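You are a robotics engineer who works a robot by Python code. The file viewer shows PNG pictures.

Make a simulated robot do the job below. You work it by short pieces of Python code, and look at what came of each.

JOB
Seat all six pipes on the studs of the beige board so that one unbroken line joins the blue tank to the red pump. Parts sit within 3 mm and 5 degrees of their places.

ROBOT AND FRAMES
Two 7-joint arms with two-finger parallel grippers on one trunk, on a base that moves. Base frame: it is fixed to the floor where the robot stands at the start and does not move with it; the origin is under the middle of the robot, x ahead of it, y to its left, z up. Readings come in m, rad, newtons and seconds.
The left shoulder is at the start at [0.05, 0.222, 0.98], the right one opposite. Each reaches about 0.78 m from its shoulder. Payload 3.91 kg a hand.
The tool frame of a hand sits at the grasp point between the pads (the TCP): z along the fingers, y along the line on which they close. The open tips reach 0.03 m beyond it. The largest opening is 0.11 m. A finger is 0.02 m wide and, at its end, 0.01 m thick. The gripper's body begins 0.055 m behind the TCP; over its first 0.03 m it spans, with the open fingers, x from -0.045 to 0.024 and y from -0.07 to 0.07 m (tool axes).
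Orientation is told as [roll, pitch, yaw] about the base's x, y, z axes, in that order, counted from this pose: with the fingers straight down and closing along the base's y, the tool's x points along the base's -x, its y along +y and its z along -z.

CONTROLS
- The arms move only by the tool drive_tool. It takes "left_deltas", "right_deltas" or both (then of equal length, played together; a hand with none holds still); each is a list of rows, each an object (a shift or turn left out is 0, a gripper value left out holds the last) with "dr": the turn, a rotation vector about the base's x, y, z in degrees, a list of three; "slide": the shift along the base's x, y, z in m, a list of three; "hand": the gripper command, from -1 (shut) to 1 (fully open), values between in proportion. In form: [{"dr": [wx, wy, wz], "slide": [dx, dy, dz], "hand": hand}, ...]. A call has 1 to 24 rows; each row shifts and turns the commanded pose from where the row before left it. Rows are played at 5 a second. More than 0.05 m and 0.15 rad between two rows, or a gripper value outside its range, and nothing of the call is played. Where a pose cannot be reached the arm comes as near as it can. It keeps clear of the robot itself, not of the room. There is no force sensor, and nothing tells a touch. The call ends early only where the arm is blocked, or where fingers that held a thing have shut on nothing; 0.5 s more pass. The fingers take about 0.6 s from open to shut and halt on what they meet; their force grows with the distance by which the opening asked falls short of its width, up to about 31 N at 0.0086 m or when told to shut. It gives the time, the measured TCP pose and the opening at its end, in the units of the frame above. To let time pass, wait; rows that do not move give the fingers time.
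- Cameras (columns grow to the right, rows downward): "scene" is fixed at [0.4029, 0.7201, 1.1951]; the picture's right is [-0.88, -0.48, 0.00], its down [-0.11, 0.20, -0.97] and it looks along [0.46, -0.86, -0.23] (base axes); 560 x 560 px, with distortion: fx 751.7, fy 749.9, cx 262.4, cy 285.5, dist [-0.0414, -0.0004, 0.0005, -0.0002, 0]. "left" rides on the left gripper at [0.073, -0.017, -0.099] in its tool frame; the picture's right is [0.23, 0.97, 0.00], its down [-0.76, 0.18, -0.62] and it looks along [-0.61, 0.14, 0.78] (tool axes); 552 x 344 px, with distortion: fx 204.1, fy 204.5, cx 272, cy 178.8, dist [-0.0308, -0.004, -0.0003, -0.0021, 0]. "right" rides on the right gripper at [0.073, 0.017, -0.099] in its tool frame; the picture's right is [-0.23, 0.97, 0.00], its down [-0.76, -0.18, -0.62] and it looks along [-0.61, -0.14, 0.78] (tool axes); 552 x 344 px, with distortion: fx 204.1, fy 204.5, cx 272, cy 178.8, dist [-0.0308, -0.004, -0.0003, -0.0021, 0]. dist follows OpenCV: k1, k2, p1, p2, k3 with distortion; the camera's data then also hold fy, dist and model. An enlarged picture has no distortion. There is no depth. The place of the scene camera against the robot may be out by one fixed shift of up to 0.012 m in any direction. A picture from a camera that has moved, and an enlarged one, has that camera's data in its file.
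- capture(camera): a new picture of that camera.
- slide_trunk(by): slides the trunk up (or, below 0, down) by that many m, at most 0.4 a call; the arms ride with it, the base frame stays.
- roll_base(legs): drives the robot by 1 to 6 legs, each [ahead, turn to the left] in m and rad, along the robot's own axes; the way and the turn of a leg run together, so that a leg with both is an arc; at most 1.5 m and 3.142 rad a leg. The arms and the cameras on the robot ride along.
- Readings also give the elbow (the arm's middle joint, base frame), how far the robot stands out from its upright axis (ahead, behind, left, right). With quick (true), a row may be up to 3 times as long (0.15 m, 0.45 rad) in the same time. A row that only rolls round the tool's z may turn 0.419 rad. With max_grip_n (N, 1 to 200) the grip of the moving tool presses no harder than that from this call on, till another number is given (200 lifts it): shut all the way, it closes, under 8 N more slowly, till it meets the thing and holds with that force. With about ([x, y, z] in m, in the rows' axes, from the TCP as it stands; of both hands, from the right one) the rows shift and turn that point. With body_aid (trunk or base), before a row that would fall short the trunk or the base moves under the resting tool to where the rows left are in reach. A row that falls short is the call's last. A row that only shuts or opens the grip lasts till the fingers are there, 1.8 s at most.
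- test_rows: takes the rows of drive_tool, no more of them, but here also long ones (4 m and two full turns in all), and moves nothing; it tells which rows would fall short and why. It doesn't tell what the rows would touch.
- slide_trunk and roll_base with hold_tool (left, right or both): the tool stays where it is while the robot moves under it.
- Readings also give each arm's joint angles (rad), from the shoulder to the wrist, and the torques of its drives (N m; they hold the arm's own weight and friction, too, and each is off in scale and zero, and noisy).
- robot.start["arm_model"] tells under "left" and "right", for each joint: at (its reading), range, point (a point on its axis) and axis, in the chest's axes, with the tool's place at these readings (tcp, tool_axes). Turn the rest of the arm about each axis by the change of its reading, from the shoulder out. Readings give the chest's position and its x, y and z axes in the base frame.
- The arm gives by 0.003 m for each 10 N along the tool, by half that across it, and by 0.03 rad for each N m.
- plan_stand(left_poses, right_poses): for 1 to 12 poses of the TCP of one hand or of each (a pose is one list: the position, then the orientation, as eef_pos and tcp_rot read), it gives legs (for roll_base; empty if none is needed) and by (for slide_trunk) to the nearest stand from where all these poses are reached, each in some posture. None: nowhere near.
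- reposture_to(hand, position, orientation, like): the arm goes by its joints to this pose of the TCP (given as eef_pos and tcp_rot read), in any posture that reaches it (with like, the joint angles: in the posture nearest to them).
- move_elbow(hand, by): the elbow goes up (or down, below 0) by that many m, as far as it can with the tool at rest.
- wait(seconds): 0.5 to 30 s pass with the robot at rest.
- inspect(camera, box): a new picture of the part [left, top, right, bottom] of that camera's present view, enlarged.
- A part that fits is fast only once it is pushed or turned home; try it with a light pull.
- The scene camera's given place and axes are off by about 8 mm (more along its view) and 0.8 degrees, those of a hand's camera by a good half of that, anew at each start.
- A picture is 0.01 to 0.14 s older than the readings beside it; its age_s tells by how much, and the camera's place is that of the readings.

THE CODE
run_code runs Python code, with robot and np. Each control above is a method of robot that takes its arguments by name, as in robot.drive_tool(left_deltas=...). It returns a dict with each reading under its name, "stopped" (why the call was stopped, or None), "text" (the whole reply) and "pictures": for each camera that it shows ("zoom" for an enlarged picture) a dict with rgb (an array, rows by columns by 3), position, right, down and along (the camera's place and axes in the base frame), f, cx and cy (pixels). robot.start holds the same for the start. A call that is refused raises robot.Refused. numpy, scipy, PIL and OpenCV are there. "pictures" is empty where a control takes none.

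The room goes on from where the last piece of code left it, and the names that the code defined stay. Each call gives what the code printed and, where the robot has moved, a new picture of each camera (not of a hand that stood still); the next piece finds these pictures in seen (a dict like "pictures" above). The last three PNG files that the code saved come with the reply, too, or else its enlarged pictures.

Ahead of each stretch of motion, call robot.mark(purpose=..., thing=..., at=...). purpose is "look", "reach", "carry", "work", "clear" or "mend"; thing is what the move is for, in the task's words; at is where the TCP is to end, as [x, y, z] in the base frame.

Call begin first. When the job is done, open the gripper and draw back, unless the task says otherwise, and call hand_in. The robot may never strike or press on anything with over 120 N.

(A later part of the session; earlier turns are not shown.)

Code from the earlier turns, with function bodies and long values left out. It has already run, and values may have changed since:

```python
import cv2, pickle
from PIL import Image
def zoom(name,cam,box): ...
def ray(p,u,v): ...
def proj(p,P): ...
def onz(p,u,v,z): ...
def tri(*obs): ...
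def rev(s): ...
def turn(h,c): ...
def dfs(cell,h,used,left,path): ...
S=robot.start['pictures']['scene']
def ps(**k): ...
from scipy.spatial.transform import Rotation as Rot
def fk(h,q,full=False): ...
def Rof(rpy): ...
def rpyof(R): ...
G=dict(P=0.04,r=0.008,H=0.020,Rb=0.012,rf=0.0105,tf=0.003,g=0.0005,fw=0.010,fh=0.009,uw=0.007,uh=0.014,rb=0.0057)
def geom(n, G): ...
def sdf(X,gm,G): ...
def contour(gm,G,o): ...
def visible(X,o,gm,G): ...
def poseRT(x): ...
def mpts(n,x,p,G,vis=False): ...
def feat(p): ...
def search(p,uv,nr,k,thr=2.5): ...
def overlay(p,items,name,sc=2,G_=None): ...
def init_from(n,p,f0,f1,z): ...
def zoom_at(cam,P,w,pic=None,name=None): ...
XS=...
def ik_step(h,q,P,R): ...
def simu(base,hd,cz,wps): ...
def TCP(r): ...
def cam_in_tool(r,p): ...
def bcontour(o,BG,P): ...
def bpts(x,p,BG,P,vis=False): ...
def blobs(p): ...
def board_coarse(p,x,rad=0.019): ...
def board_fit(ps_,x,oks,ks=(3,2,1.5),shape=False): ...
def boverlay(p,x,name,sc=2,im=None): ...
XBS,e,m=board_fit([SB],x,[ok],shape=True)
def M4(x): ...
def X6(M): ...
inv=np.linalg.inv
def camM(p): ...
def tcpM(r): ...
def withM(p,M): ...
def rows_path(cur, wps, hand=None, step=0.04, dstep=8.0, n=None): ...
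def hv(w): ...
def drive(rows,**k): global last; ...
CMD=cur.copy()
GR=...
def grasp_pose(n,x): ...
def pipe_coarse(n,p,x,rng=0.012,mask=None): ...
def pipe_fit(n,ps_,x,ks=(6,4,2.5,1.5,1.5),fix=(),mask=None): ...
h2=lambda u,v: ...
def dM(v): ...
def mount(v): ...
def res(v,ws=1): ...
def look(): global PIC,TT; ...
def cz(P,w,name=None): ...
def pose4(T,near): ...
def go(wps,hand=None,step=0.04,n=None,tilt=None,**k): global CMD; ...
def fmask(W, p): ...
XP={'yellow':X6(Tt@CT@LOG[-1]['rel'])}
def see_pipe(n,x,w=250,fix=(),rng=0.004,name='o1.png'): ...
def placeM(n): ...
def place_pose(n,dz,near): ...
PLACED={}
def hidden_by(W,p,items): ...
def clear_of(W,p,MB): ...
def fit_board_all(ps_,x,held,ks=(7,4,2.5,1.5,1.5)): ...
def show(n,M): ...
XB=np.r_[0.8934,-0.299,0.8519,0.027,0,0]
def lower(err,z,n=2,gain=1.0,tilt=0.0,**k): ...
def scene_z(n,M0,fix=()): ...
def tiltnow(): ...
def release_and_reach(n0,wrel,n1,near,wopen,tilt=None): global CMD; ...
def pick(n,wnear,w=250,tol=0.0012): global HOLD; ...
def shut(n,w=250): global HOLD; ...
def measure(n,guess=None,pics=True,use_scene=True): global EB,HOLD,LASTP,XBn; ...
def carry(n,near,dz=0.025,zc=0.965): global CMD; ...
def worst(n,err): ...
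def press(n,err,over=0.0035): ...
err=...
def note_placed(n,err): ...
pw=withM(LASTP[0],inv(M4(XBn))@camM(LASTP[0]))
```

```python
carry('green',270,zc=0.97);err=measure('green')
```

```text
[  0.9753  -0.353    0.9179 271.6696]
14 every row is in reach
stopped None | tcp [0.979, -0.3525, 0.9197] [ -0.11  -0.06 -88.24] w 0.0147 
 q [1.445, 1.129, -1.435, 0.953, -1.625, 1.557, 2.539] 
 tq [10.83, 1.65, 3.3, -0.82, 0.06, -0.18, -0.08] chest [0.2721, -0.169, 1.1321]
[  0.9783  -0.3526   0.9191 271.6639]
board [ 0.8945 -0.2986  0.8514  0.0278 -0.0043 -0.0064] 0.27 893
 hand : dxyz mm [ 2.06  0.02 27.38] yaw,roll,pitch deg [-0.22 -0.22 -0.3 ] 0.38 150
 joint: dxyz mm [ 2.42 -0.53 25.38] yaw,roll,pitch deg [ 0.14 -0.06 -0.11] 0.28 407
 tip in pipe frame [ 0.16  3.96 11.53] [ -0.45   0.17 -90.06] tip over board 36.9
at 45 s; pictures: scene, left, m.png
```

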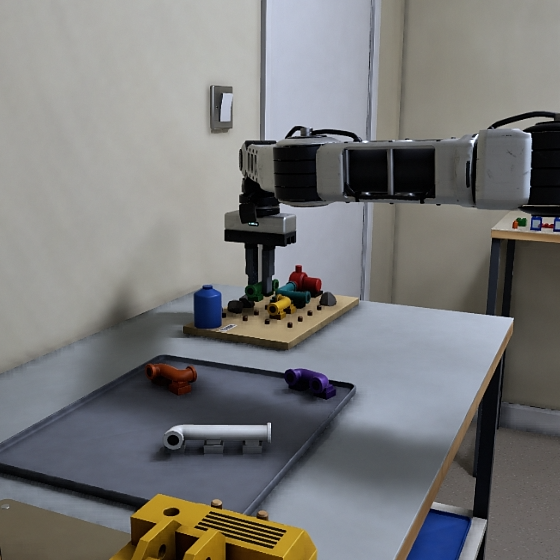

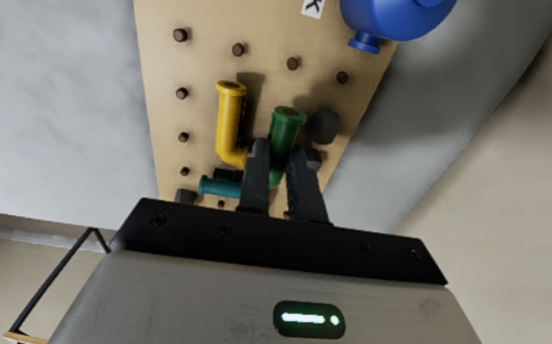

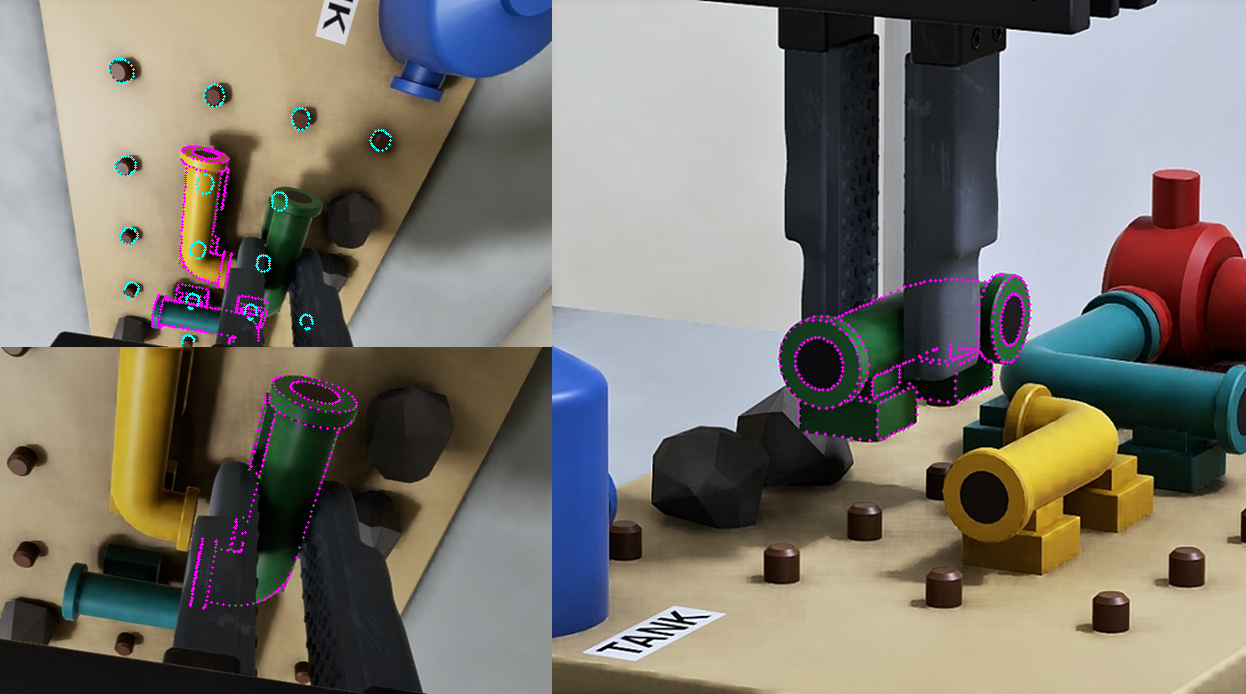

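```python
lower(err,0.009,tilt=0.7,gain=0.85);err=measure('green');print(worst('green',err))
if worst('green',err)<0.0009:
    press('green',err);err=measure('green')
```

```text
stopped None | tcp [0.9735, -0.3539, 0.9034] [ -0.11   0.06 -88.29] w 0.0147 
 q [1.405, 1.129, -1.438, 0.969, -1.616, 1.517, 2.552] 
 tq [10.85, 2.14, 2.9, -0.43, 0.05, -0.19, -0.01] chest [0.2722, -0.1692, 1.1321]
board [ 0.8946 -0.2972  0.8515  0.0266 -0.0043 -0.0061] 0.29 788
 hand : dxyz mm [-1.3  -1.16 10.19] yaw,roll,pitch deg [-0.22 -0.07 -1.27] 0.38 136
 joint: dxyz mm [-1.48 -1.57  8.92] yaw,roll,pitch deg [ 0.   -0.01 -0.15] 0.32 359
 tip in pipe frame [ 0.32  3.79 10.78] [ -0.59   0.25 -89.98] tip over board 19.7
0.0015747295453689344
at 46 s; pictures: scene, left, m.png
```

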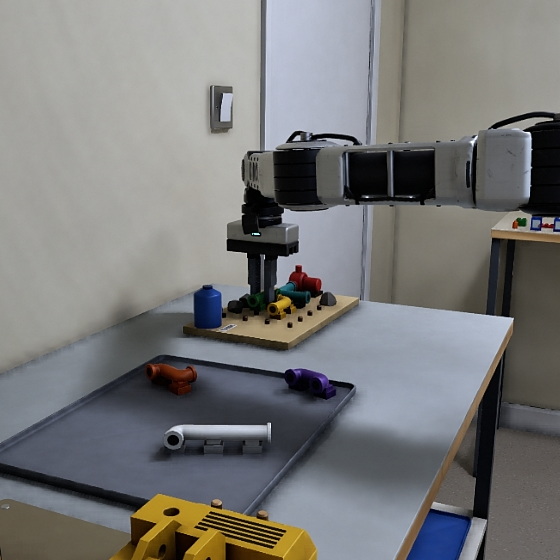

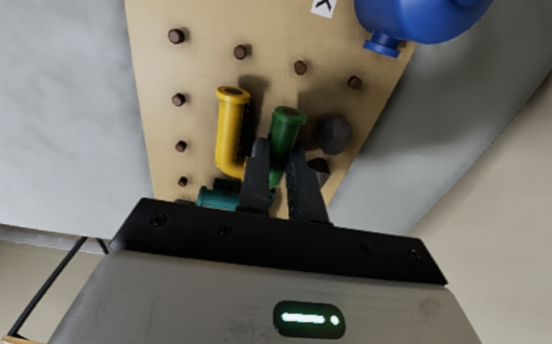

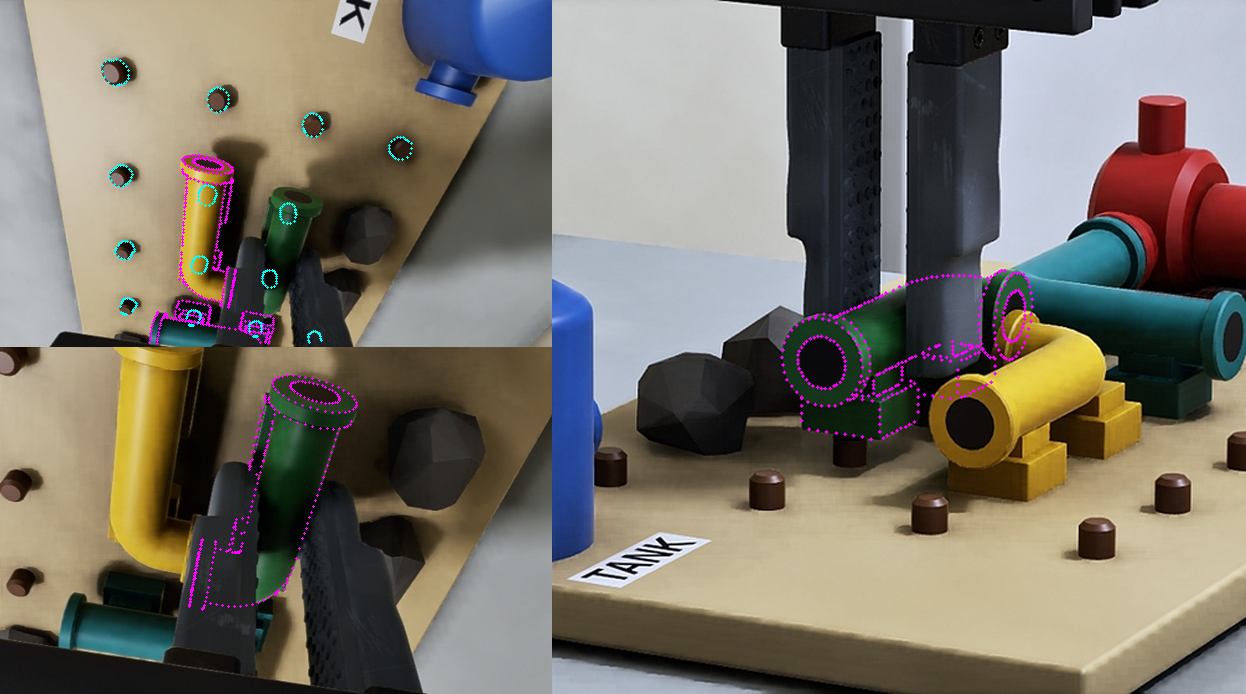

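```python
lower(err,0.0082,n=1,gain=0.8);err=measure('green');print(worst('green',err))
if worst('green',err)<0.001:
    press('green',err);err=measure('green')
```

```text
stopped None | tcp [0.9745, -0.3531, 0.9036] [ -0.11  -0.06 -88.29] w 0.0147 
 q [1.405, 1.129, -1.438, 0.963, -1.616, 1.517, 2.546] 
 tq [10.54, 1.36, 3.27, -0.8, 0.07, -0.15, -0.08] chest [0.2722, -0.1691, 1.1321]
board [ 0.8942 -0.2989  0.851   0.0288 -0.008  -0.0104] 0.31 830
 hand : dxyz mm [-0.06 -0.26 10.12] yaw,roll,pitch deg [-0.3  -0.08 -1.36] 0.44 135
 joint: dxyz mm [-0.13 -0.74  8.74] yaw,roll,pitch deg [ 0.03 -0.2  -0.68] 0.28 361
 tip in pipe frame [ 0.28  3.84 10.94] [ -1.27   0.42 -90.01] tip over board 19.66
0.000744925058516397
stopped None | tcp [0.9749, -0.3527, 0.8946] [  0.17  -0.06 -88.24] w 0.0147 
 q [1.386, 1.131, -1.438, 0.969, -1.616, 1.494, 2.55] 
 tq [8.35, 1.83, 2.02, 0.21, 0.59, 0.35, 0.02] chest [0.2723, -0.1691, 1.132]
board [ 0.8943 -0.2988  0.8511  0.0268 -0.0081 -0.0091] 0.3 799
 hand : dxyz mm [ 0.11 -0.08 -0.1 ] yaw,roll,pitch deg [-0.09  0.49 -1.36] 0.28 141
 joint: dxyz mm [-0.18 -0.24  0.16] yaw,roll,pitch deg [-0.17 -0.   -0.52] 0.49 333
 tip in pipe frame [ 0.17  3.89 10.98] [ -0.87   0.27 -89.84] tip over board 11.14
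at 47 s; pictures: scene, left, m.png
```

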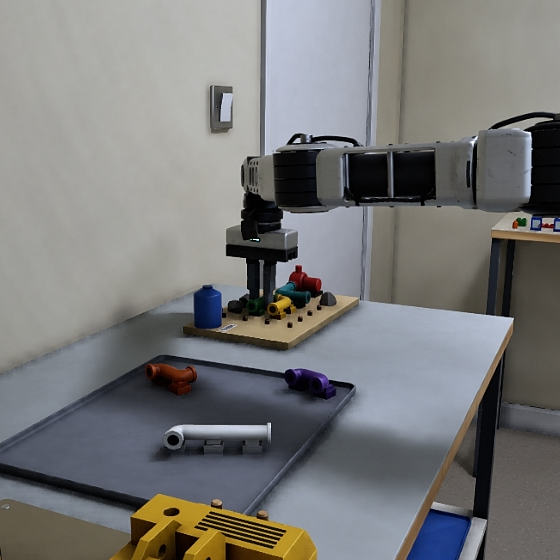

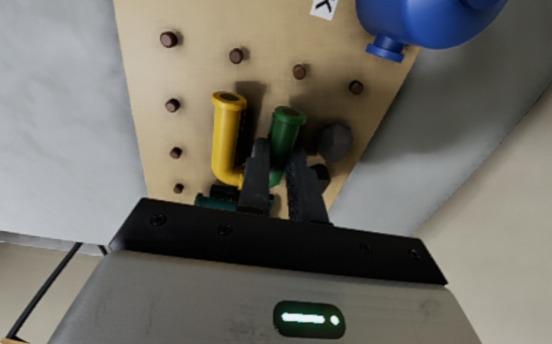

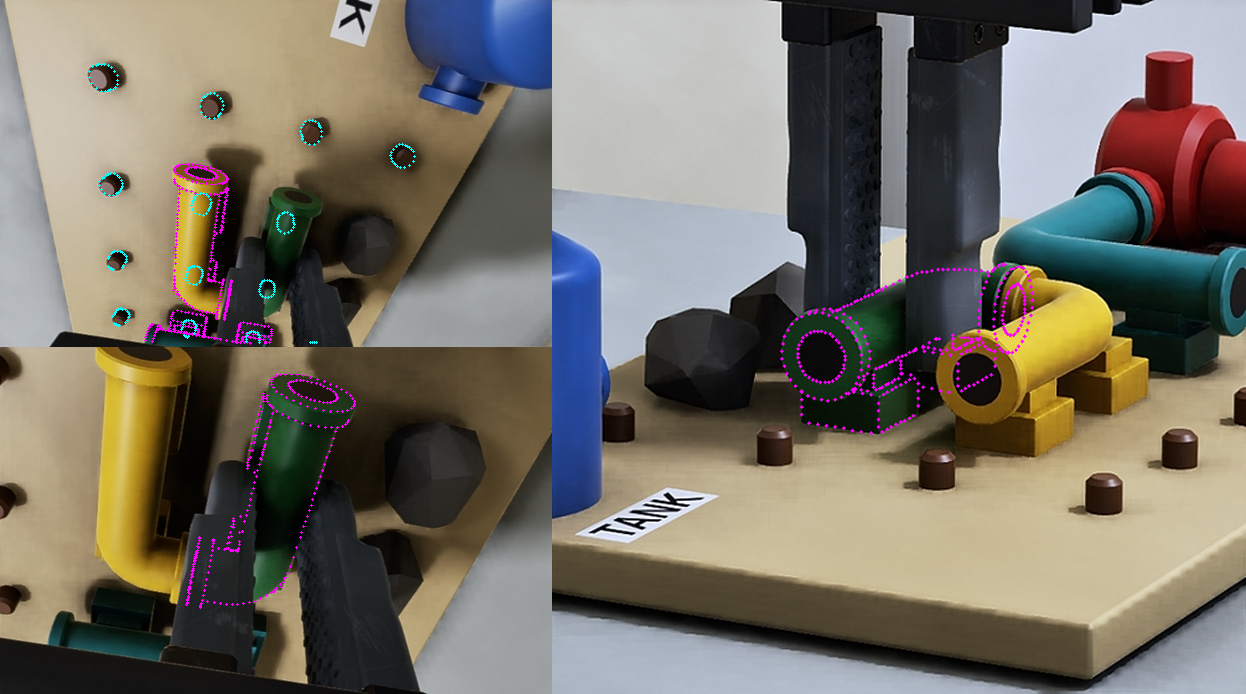

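```python
note_placed('green',err)
release_and_reach('green',0.022,'white',208,0.04)
XP['white'],p=see_pipe('white',XP['white'],w=270,fix=(4,5),rng=0.008,name='o2.png')
def recheck(ns,name='o3.png'):
    MB=M4(XB);q=zoom_at('scene',(M4(XBS)@[0.05,-0.06,0.012,1])[:3],100,S);q=withM(q,MB@inv(M4(XBS))@camM(q));out={}
    for n in ns:
        mk=lambda W,p:fmask(W,p)&hidden_by(W,p,[(k,MB@M) for k,M in PLACED.items() if k!=n])&clear_of(W,p,MB)
        x,e,m=pipe_fit(n,[q],X6(MB@PLACED[n]),ks=(5,3,2,1.5),fix=(2,4,5),mask=mk);out[n]=inv(MB)@M4(x);print(n,show(n,out[n]),e,m)
    overlay(q,[(n,X6(MB@M)) for n,M in out.items()],name);return out
o=recheck(list(PLACED))
```

```text
stopped None | tcp [0.9745, -0.3516, 0.893] [ -0.57   0.11 -88.41] w 0.0217 
 q [1.382, 1.126, -1.438, 0.953, -1.609, 1.497, 2.538] 
 tq [10.49, 2.26, 2.91, -0.9, 0.12, -0.05, -0.05] chest [0.2722, -0.169, 1.132]
stopped None | tcp [0.7818, 0.1146, 0.9104] [  -0.34    0.   -151.78] w 0.0399 
 q [0.623, 2.55, -1.852, 1.911, -0.791, 0.665, 0.45] 
 tq [-4.12, 7.77, 0.96, -3.18, -0.03, -0.26, -0.01] chest [0.2729, -0.1703, 1.1303]
[  0.7812   0.1156   0.9102 208.0159] [  0.7823   0.1153   0.912  207.9187] [0.1743 0.1983]
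white [0.7779 0.1162 0.8437 2.0655 0.     0.    ] 0.26 390 | tip in pipe frame mm [-1.93 -2.53 36.5 ] rpy [-0.25 -0.09 89.67]
yellow dxyz mm [0.45 0.07 0.  ] yaw,roll,pitch deg [-0.64  0.    0.  ] 0.37 288
teal dxyz mm [-0.11 -0.2   0.  ] yaw,roll,pitch deg [0.08 0.   0.  ] 0.26 256
green dxyz mm [-0.2  -0.54  0.  ] yaw,roll,pitch deg [-0.39  0.    0.  ] 0.27 156
at 54 s; pictures: scene, left, o2.png, o3.png
```

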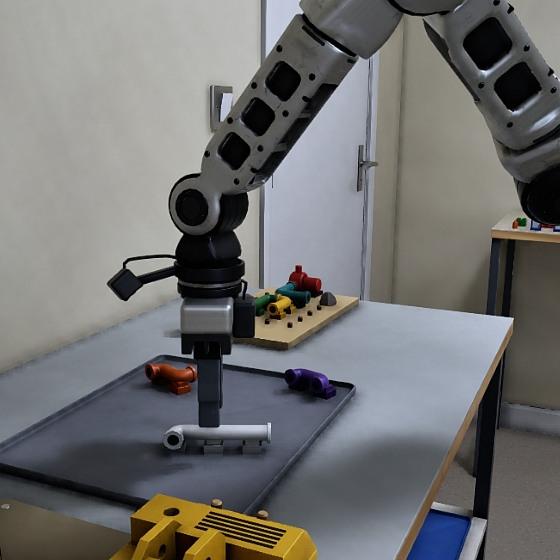

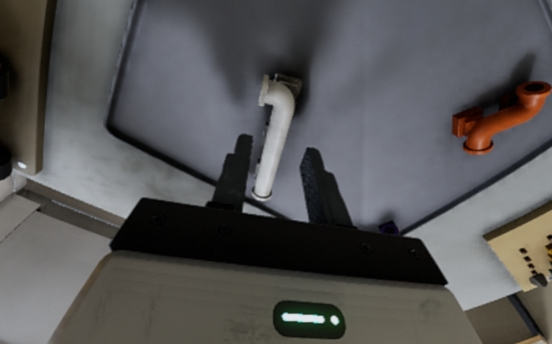

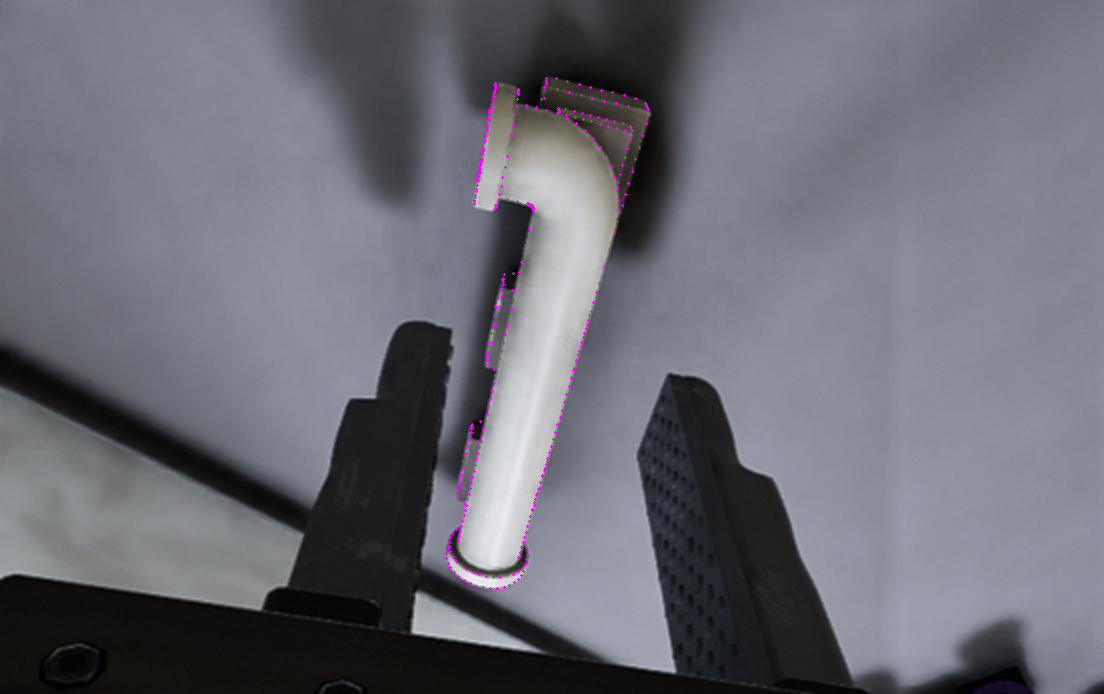

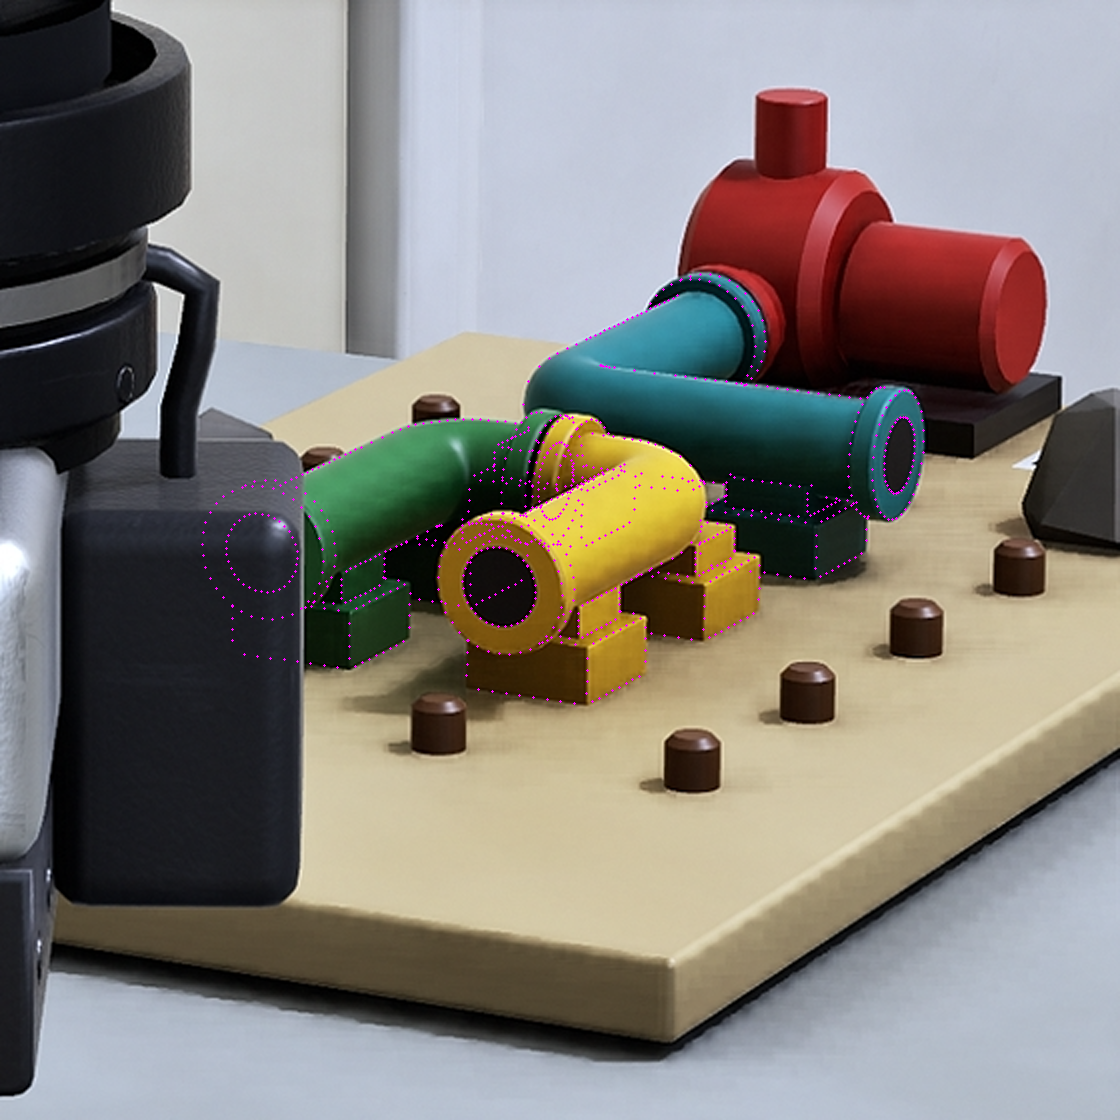

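```python
PLACED['yellow']=o['yellow'];GR['white']=([0,-0.003],90,0.0128)
print(pick('white',0.03,w=270))
```

```text
stopped None | tcp [0.7805, 0.1174, 0.8882] [  -0.34    0.   -151.95] w 0.0302 
 q [0.637, 2.492, -1.899, 1.897, -0.805, 0.607, 0.459] 
 tq [-4.21, 8.55, 0.64, -3.36, 0.06, -0.15, 0.0] chest [0.2729, -0.1702, 1.1303]
 tool [  0.7818   0.1165   0.8875 208.0804] err [ 1.18 -1.14  0.97 -0.26] tilt [0.25 0.13]
white [0.7788 0.1154 0.8434 2.0656 0.     0.    ] 0.28 320 | tip in pipe frame mm [-0.29 -3.14 14.15] rpy [-0.29 -0.   89.73]
left to go in tool axes [-0.1439 -0.4332  1.3558]
stopped None | tcp [0.7804, 0.1175, 0.8883] [  -0.29    0.   -151.83] w 0.0147 
 q [0.637, 2.492, -1.899, 1.897, -0.805, 0.607, 0.459] 
 tq [-3.77, 8.73, 0.22, -3.47, -0.01, -0.1, -0.04] chest [0.2729, -0.1702, 1.1303]
white [ 0.7788  0.1156  0.8431  2.0679 -0.0095 -0.008 ] 0.46 233 | tip in pipe frame mm [-0.34 -3.14 14.45] rpy [ 0.18 -0.52 89.59]
True
at 55 s; pictures: scene, left, o1.png
```

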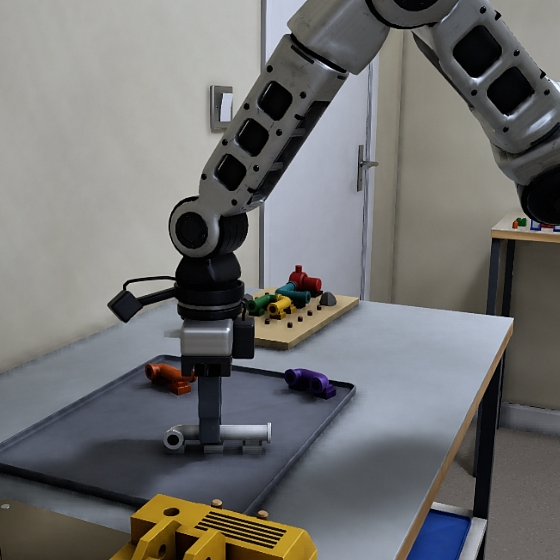

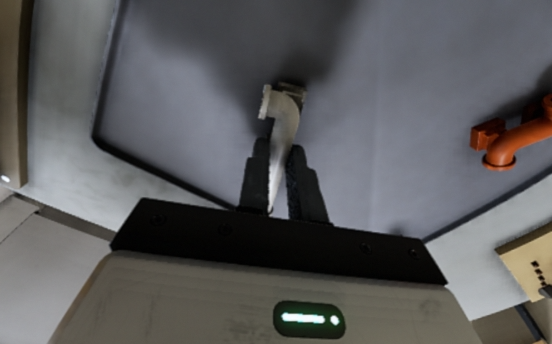

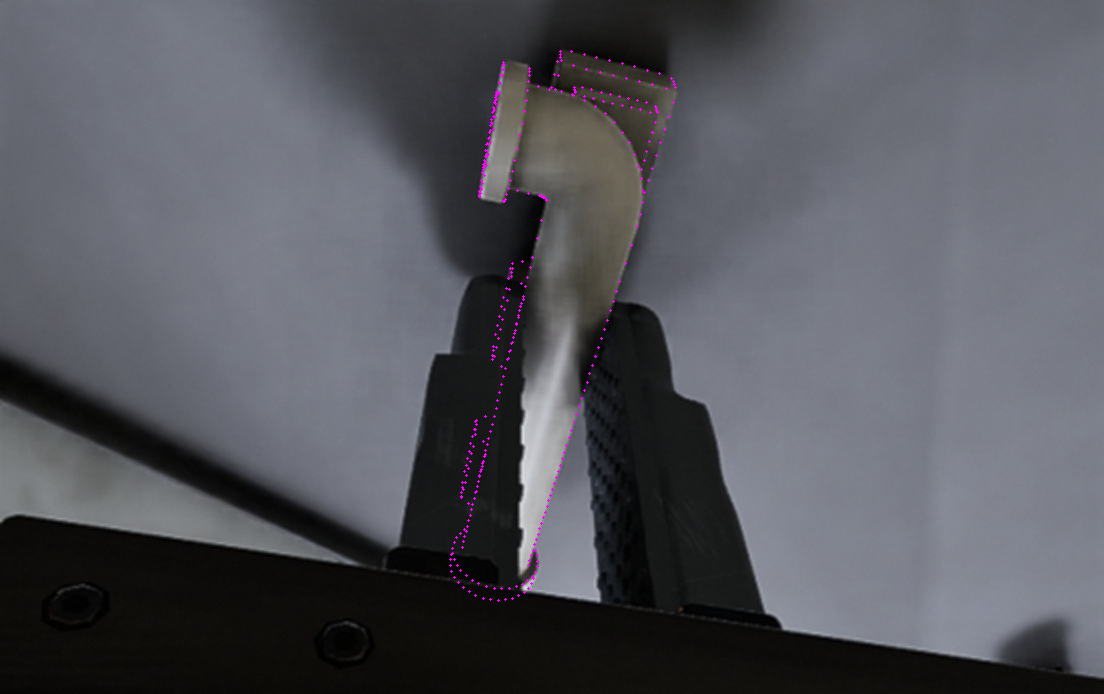

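```python
carry('white',90,dz=0.024,zc=0.965);err=measure('white')
```

```text
[ 0.8953 -0.382   0.9204 91.1384]
21 left hand would fall short: row 5, 6, 7, 8, 9, 10, 11, 12, 13, 14, 15, 16, 17, 18, 19 (row 5: joint 1, 2 at its end (1 is at the shoulder); short by 0.033 m and 0.122 rad; another posture of the arm reaches the last pose; with body_aid the robot looks for a place from which the rows are in reach)
board [ 0.8934 -0.299   0.8519  0.027   0.      0.    ] 0.0 2
 hand : dxyz mm [-103.4   497.27   -9.24] yaw,roll,pitch deg [116.93  -0.53  -0.06] 0.45 231
 joint: dxyz mm [-104.72  496.69   -9.53] yaw,roll,pitch deg [116.7    0.05  -0.25] 0.43 441
 tip in pipe frame [-0.21 -4.55 15.23] [-0.03  0.06 89.83] tip over board 5.7
at 55 s; pictures: scene, m.png
```

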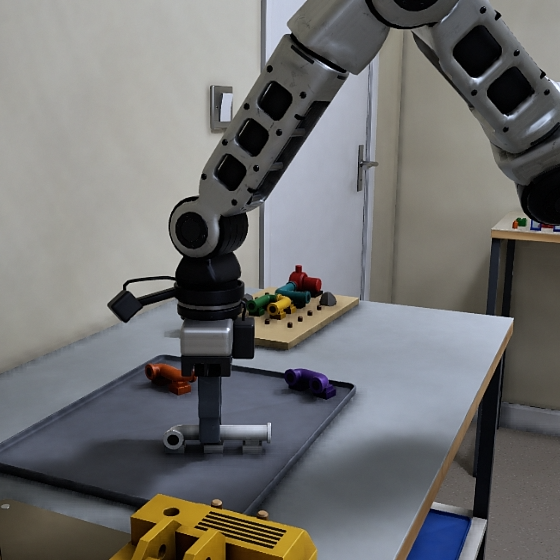

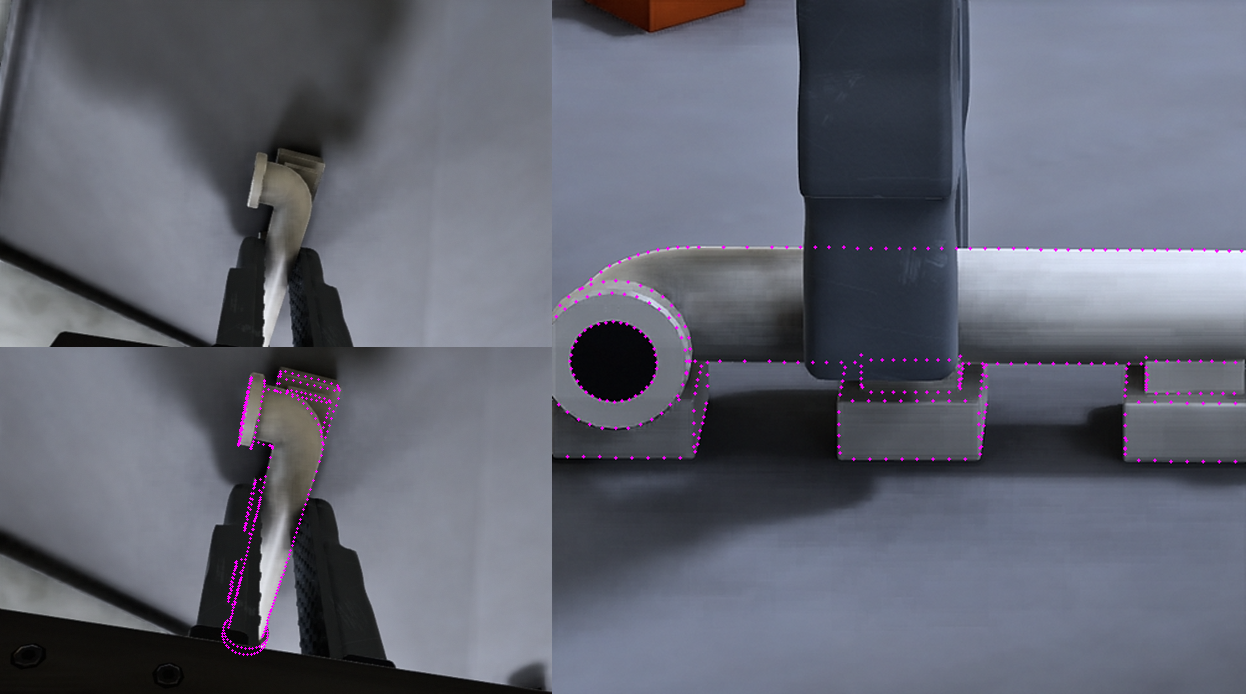

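```python
x,p=see_pipe('white',XP['white'],w=270,rng=0.0014,name=None);HOLD=inv(TT)@M4(x)
pp=place_pose('white',0.024,90);c=pose4(TT,CMD[3]);top=pp+[0,0,.02,0]
cands=[]
for W in ([[.84,.085,.935,198],[.90,-.03,.955,170]],[[.85,.10,.93,200],[.93,-.02,.955,170]],[[.82,.06,.93,198],[.88,-.06,.95,166]]):
    rows=rows_path(c,[c+[0.002,-0.001,.016,0]]+W+[[top[0]+.002,top[1]+.06,.962,top[3]+12],top])+rows_path(top,[pp],n=2)
    cands.append(rows);print(len(rows),robot.test_rows(left_deltas=rows[:24])['text'])
```

```text
white [ 0.7787  0.1155  0.843   2.0679 -0.0081 -0.0075] 0.3 233 | tip in pipe frame mm [-0.32 -3.17 14.53] rpy [ 0.15 -0.45 89.59]
18 every row is in reach
19 every row is in reach
18 every row is in reach
at 55 s; pictures: scene, 243_zoom.png
```

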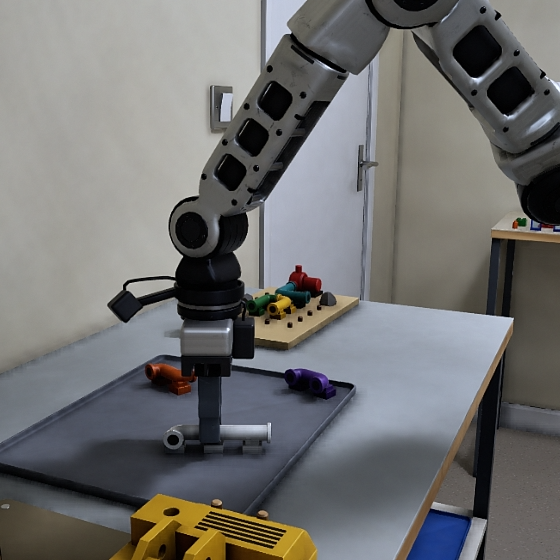

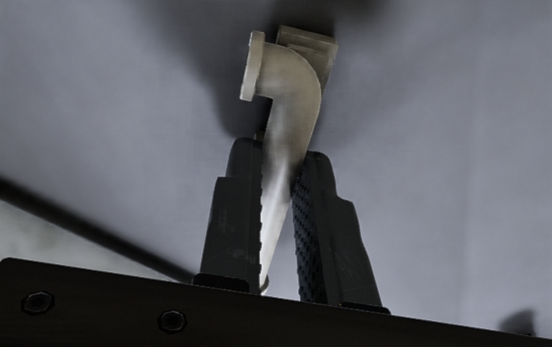

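```python
robot.mark(purpose='carry',thing='white pipe',at=list(pp[:3]-[0,0,.024]))
r=drive(cands[0]);CMD=pp;look();print(pose4(TT,CMD[3]),pp)
if r['stopped']: print(r['text'])
else: err=measure('white')
```

```text
stopped None | tcp [0.8933, -0.3779, 0.92] [-0.34  0.   91.73] w 0.0147 
 q [-0.876, 2.169, 0.386, 1.386, -1.054, 1.114, -0.36] 
 tq [11.15, 5.4, 2.66, -2.82, -0.05, -0.24, 0.06] chest [0.2718, -0.1701, 1.1309]
[ 0.8944 -0.3787  0.9194 91.7139] [ 0.8953 -0.382   0.9205 91.1394]
board [ 0.8955 -0.2987  0.8519  0.0279 -0.0071 -0.005 ] 0.3 1680
 hand : dxyz mm [-2.53  3.14 22.67] yaw,roll,pitch deg [ 0.44  0.29 -0.24] 0.27 223
 joint: dxyz mm [-2.79  3.46 21.4 ] yaw,roll,pitch deg [0.38 0.19 0.22] 0.47 517
 tip in pipe frame [-0.18 -3.55 15.55] [-0.33 -0.29 89.74] tip over board 36.94
at 59 s; pictures: scene, left, m.png
```

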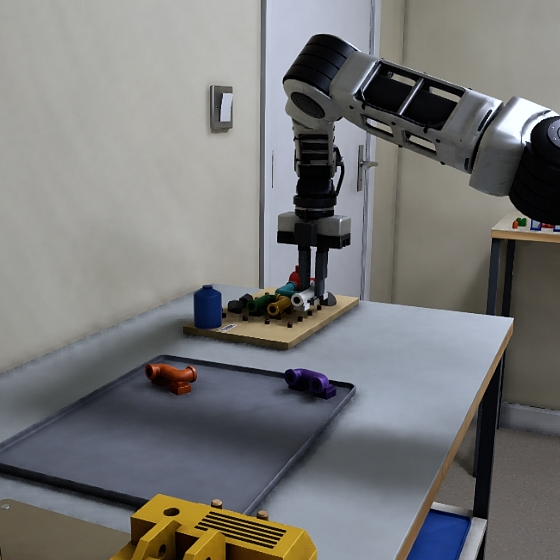

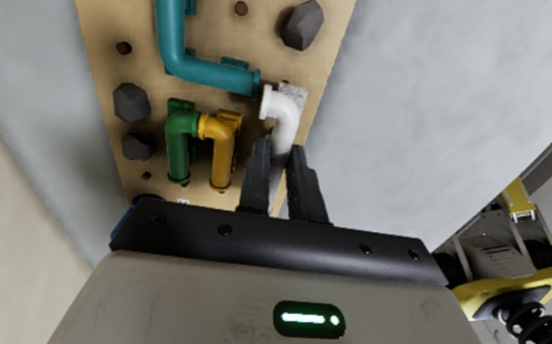

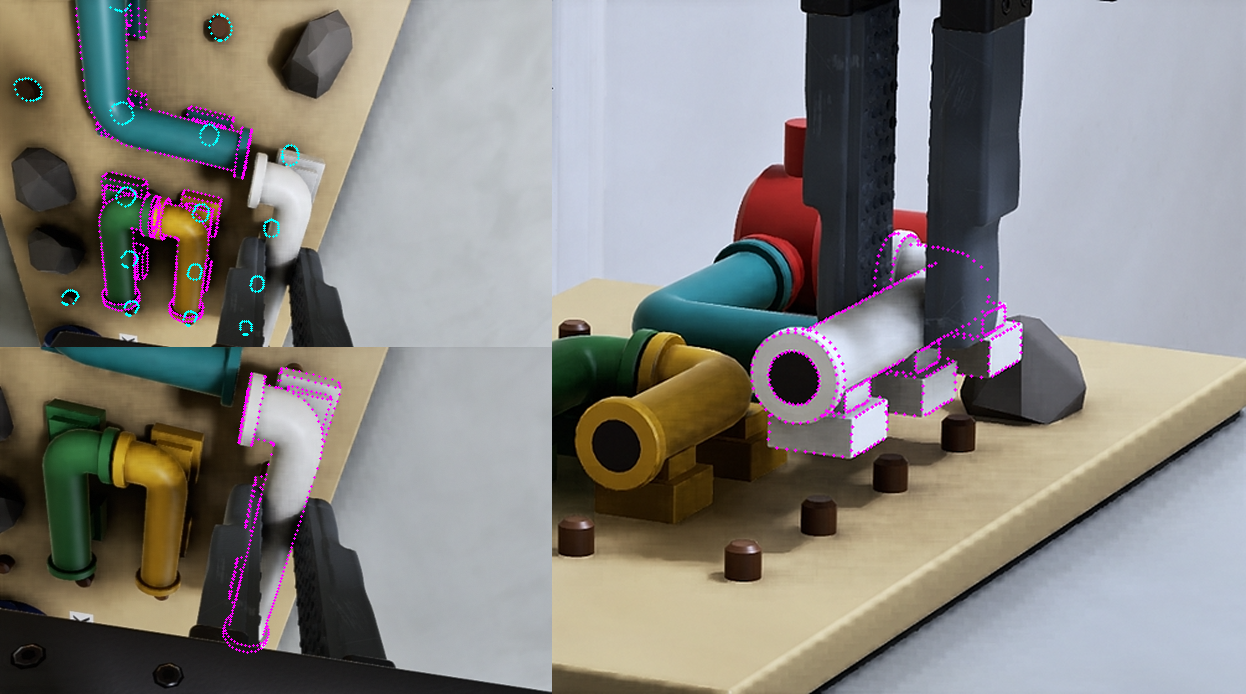

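```python
print(robot.test_rows(left_deltas=[{'slide':[.002,-.003,-.013]},{'slide':[0,0,-.013]}])['text'])
lower(err,0.0095,gain=0.75);err=measure('white');print(worst('white',err))
if worst('white',err)<0.001:
    press('white',err);err=measure('white')
```

```text
every row is in reach
stopped None | tcp [0.8954, -0.3811, 0.9096] [-0.46  0.   91.27] w 0.0147 
 q [-0.925, 2.182, 0.398, 1.356, -1.042, 1.091, -0.382] 
 tq [11.18, 5.52, 2.93, -3.15, 0.05, -0.23, 0.0] chest [0.2718, -0.1701, 1.1309]
board [ 0.8935 -0.2993  0.8539  0.0261 -0.0001  0.0005] 0.29 1565
 hand : dxyz mm [ 0.67  0.42 10.61] yaw,roll,pitch deg [-0.06 -0.29 -0.22] 0.25 218
 joint: dxyz mm [ 0.37  0.54 10.76] yaw,roll,pitch deg [0.15 0.28 0.21] 0.46 479
 tip in pipe frame [-0.04 -3.3  14.52] [-0.52  0.2  89.44] tip over board 25.27
0.000536556561214617
stopped None | tcp [0.8959, -0.3814, 0.8997] [-0.57  0.   91.27] w 0.0147 
 q [-0.96, 2.19, 0.401, 1.346, -1.037, 1.065, -0.384] 
 tq [10.51, 5.13, 2.35, -2.93, 0.27, -0.65, -0.05] chest [0.2714, -0.1698, 1.1308]
board [ 0.8941 -0.2994  0.8519  0.0289  0.0007 -0.    ] 0.28 1508
 hand : dxyz mm [ 0.31 -0.47 -0.41] yaw,roll,pitch deg [-0.03 -0.73  0.12] 0.24 218
 joint: dxyz mm [ 0.38 -0.36  0.16] yaw,roll,pitch deg [-0.16  0.06  0.17] 0.26 505
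 tip in pipe frame [-0.09 -3.4  14.85] [-0.55  0.1  89.66] tip over board 15.01
at 61 s; pictures: scene, left, m.png
```

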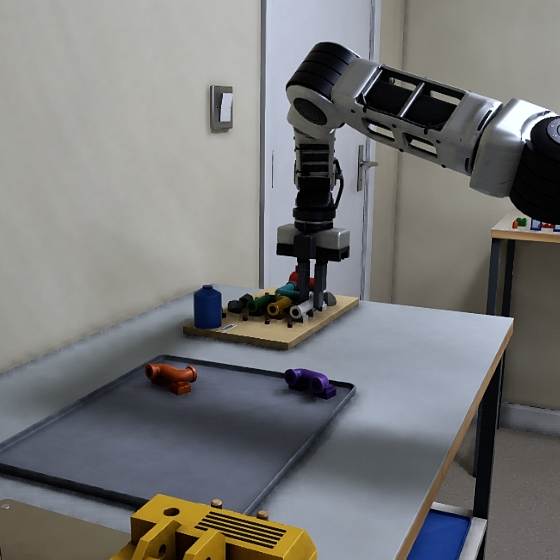

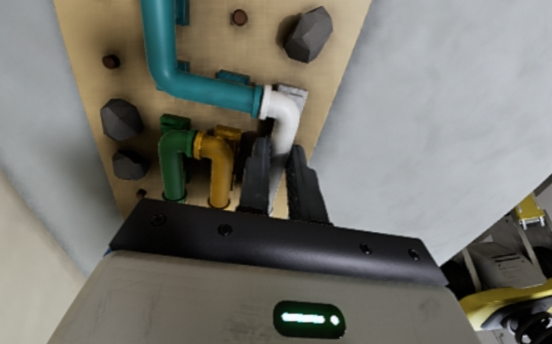

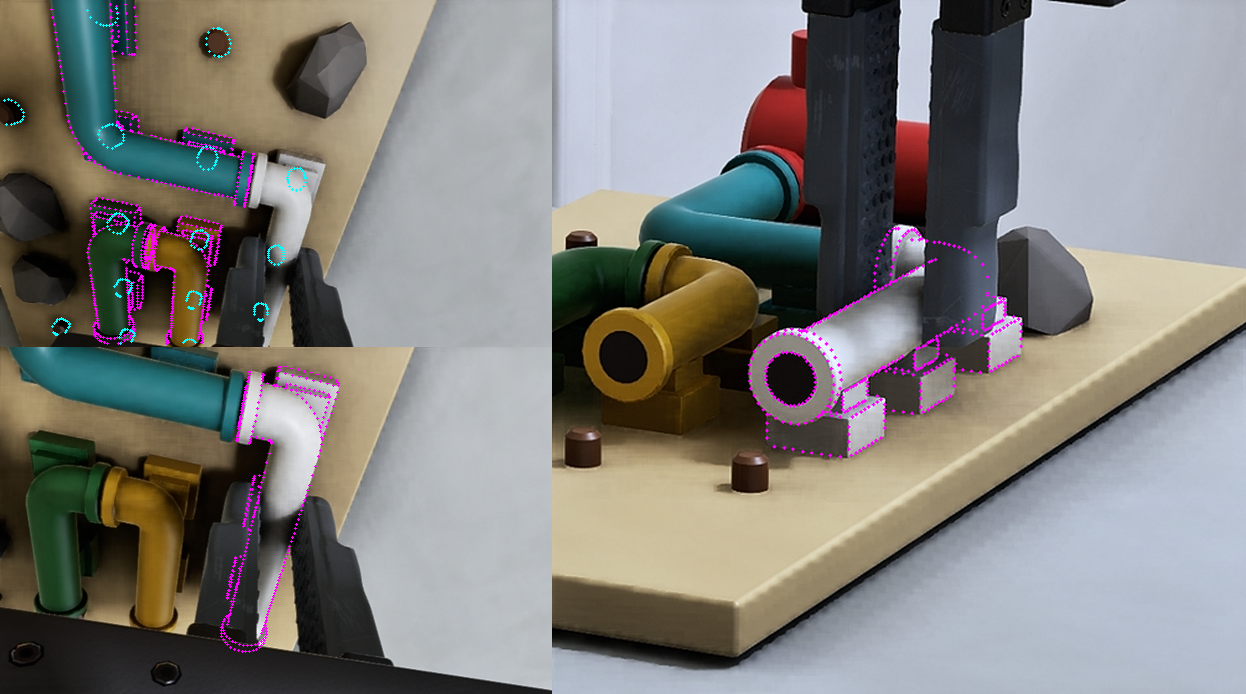

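```python
note_placed('white',err)
def longrows(c,W):
    A=np.vstack([c,W]);return [{'slide':[float(a) for a in d[:3]],'dr':[0,0,float(d[3])]} for d in np.diff(A,axis=0)]
c=pose4(TT,CMD[3])
W=[[c[0],c[1],.95,c[3]],[.92,-.012,.94,69],[.92,-.012,.875,69],[.92,-.012,.93,69],[.98,-.25,.97,88],[.994,-.296,.96,91.5],[.994,-.296,.882,91.5],[.994,-.296,.96,91.5],[.758,-.086,.94,257],[.758,-.086,.875,257],[.758,-.086,.93,257],[.914,-.298,.94,91.5],[.914,-.298,.882,91.5],[.914,-.298,.96,91.5]]
print(robot.test_rows(left_deltas=longrows(c,W))['text'])
W2=W[:8]+[[.758,-.086,.94,77],[.758,-.086,.875,77],[.758,-.086,.93,77],[.914,-.298,.94,271.5],[.914,-.298,.882,271.5],[.914,-.298,.96,271.5]]
print(robot.test_rows(left_deltas=longrows(c,W2))['text'])
```

```text
every row is in reach
every row is in reach
at 61 s; pictures: scene
```

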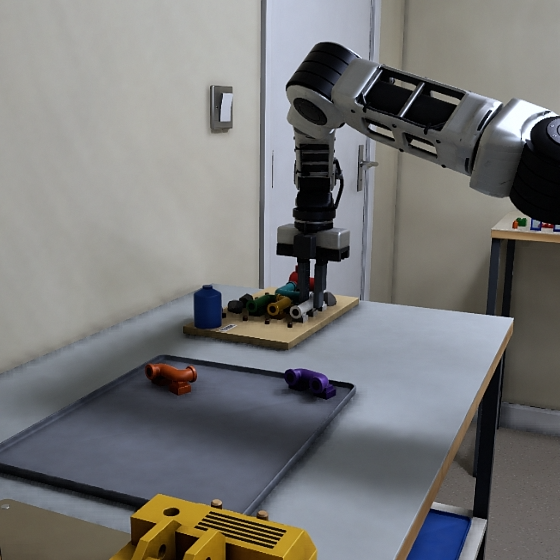

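```python
GR['orange']=([0,0],90,0.0025);GR['purple']=([0,-0.001],90,0.0025)
release_and_reach('white',0.024,'orange',69,0.078)
XP['orange'],p=see_pipe('orange',XP['orange'],w=220,fix=(4,5),rng=0.008,name='o2.png')
XP['purple'],pP=see_pipe('purple',XP['purple'],w=220,fix=(4,5),rng=0.008,name='o3.png')
```

```text
stopped None | tcp [0.8952, -0.382, 0.897] [-0.57  0.   91.27] w 0.0234 
 q [-0.962, 2.19, 0.401, 1.347, -1.037, 1.061, -0.384] 
 tq [11.43, 5.02, 2.2, -3.3, -0.02, -0.12, -0.03] chest [0.2717, -0.1701, 1.1308]
stopped None | tcp [0.9186, -0.0133, 0.9143] [ 0.    0.4  69.67] w 0.0784 
 q [0.67, 2.159, -1.384, 1.585, -1.033, 1.009, -1.497] 
 tq [0.16, 10.38, 2.48, -2.81, -0.02, -0.05, 0.01] chest [0.2716, -0.1698, 1.1294]
[ 0.9195 -0.015   0.9138 69.4981] [ 0.9216 -0.0122  0.912  69.3285] [-0.3094  0.1338]
orange [ 0.921  -0.0133  0.8439 -0.3604  0.      0.    ] 0.46 302 | tip in pipe frame mm [-0.76 -2.27 39.92] rpy [ 0.02  0.34 90.15]
purple [ 0.7583 -0.0869  0.8446  2.9173  0.      0.    ] 0.43 290 | tip in pipe frame mm [-141.12 -105.72   39.23] rpy [  0.02   0.34 -97.65]
at 65 s; pictures: scene, left, o2.png, o3.png
```

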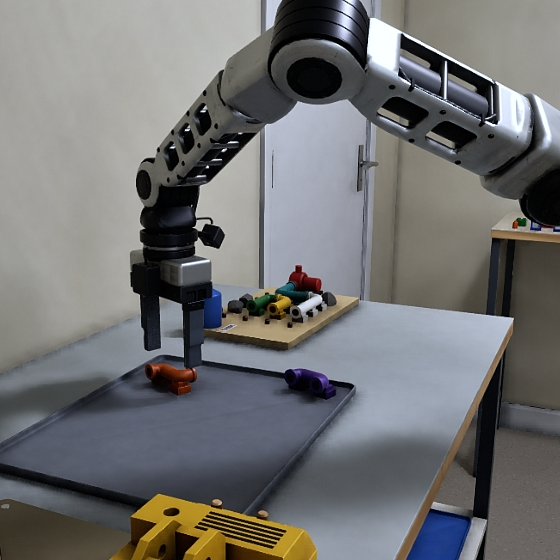

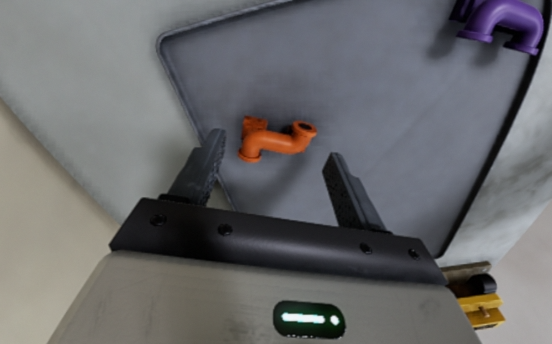

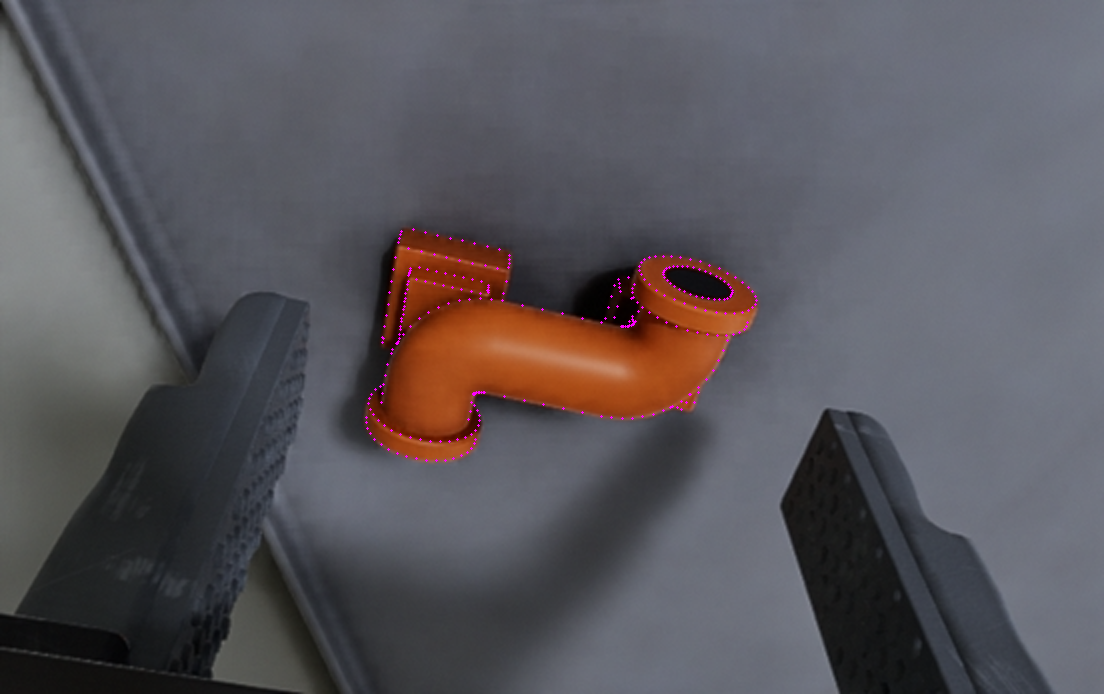

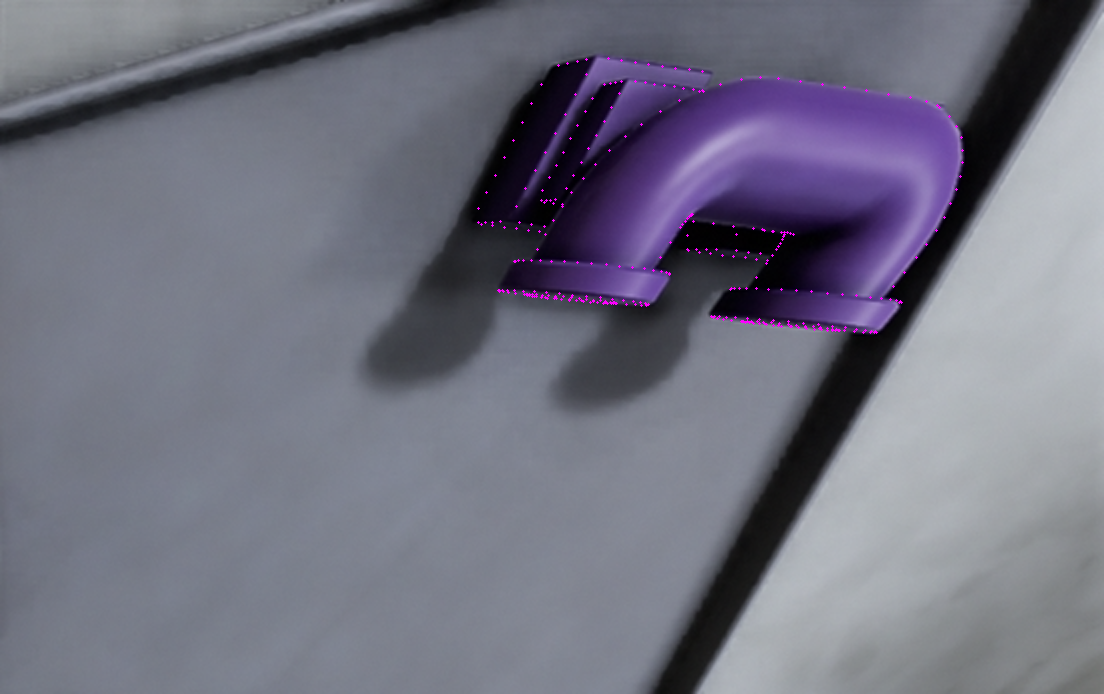

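```python
q=withM(pP,inv(M4(XP['purple']))@camM(pP))
print('tray rim foot in purple frame',[np.round(onz(q,*h2(*a),0)[:2]*1e3,1) for a in [(1030,5),(968,112),(843,340),(655,690)]])
gp=grasp_pose('orange',XP['orange']);gp[2]+=0.0005
go([gp],hand=(0,hv(0.072)),step=0.013)
XP['orange'],p=see_pipe('orange',XP['orange'],w=240,fix=(4,5))
q=zoom_at('scene',XS['orange'][:3]+[0,0,.015],94,S);Image.fromarray(cv2.resize(q['rgb'],None,fx=1.6,fy=1.6,interpolation=cv2.INTER_CUBIC)).save('o2.png')
```

```text
tray rim foot in purple frame [array([40.4, 23.3]), array([43.6, 11.4]), array([ 53.4, -19.7]), array([ 77.1, -92. ])]
stopped None | tcp [0.9219, -0.0114, 0.8733] [ 0.06  0.34 69.16] w 0.0725 
 q [0.672, 2.082, -1.468, 1.548, -1.042, 0.92, -1.515] 
 tq [0.31, 10.13, 2.05, -2.88, 0.06, -0.04, -0.11] chest [0.2717, -0.1696, 1.1294]
 tool [ 0.9242 -0.0106  0.8728 68.9107] err [ 3.27  2.71 -4.03 -0.44] tilt [-0.19  0.1 ]
orange [ 0.9231 -0.0113  0.8422 -0.363   0.      0.    ] 0.45 296 | tip in pipe frame mm [0.73 0.96 0.59] rpy [ 0.03  0.22 89.71]
at 66 s; pictures: scene, left, o1.png, o2.png
```

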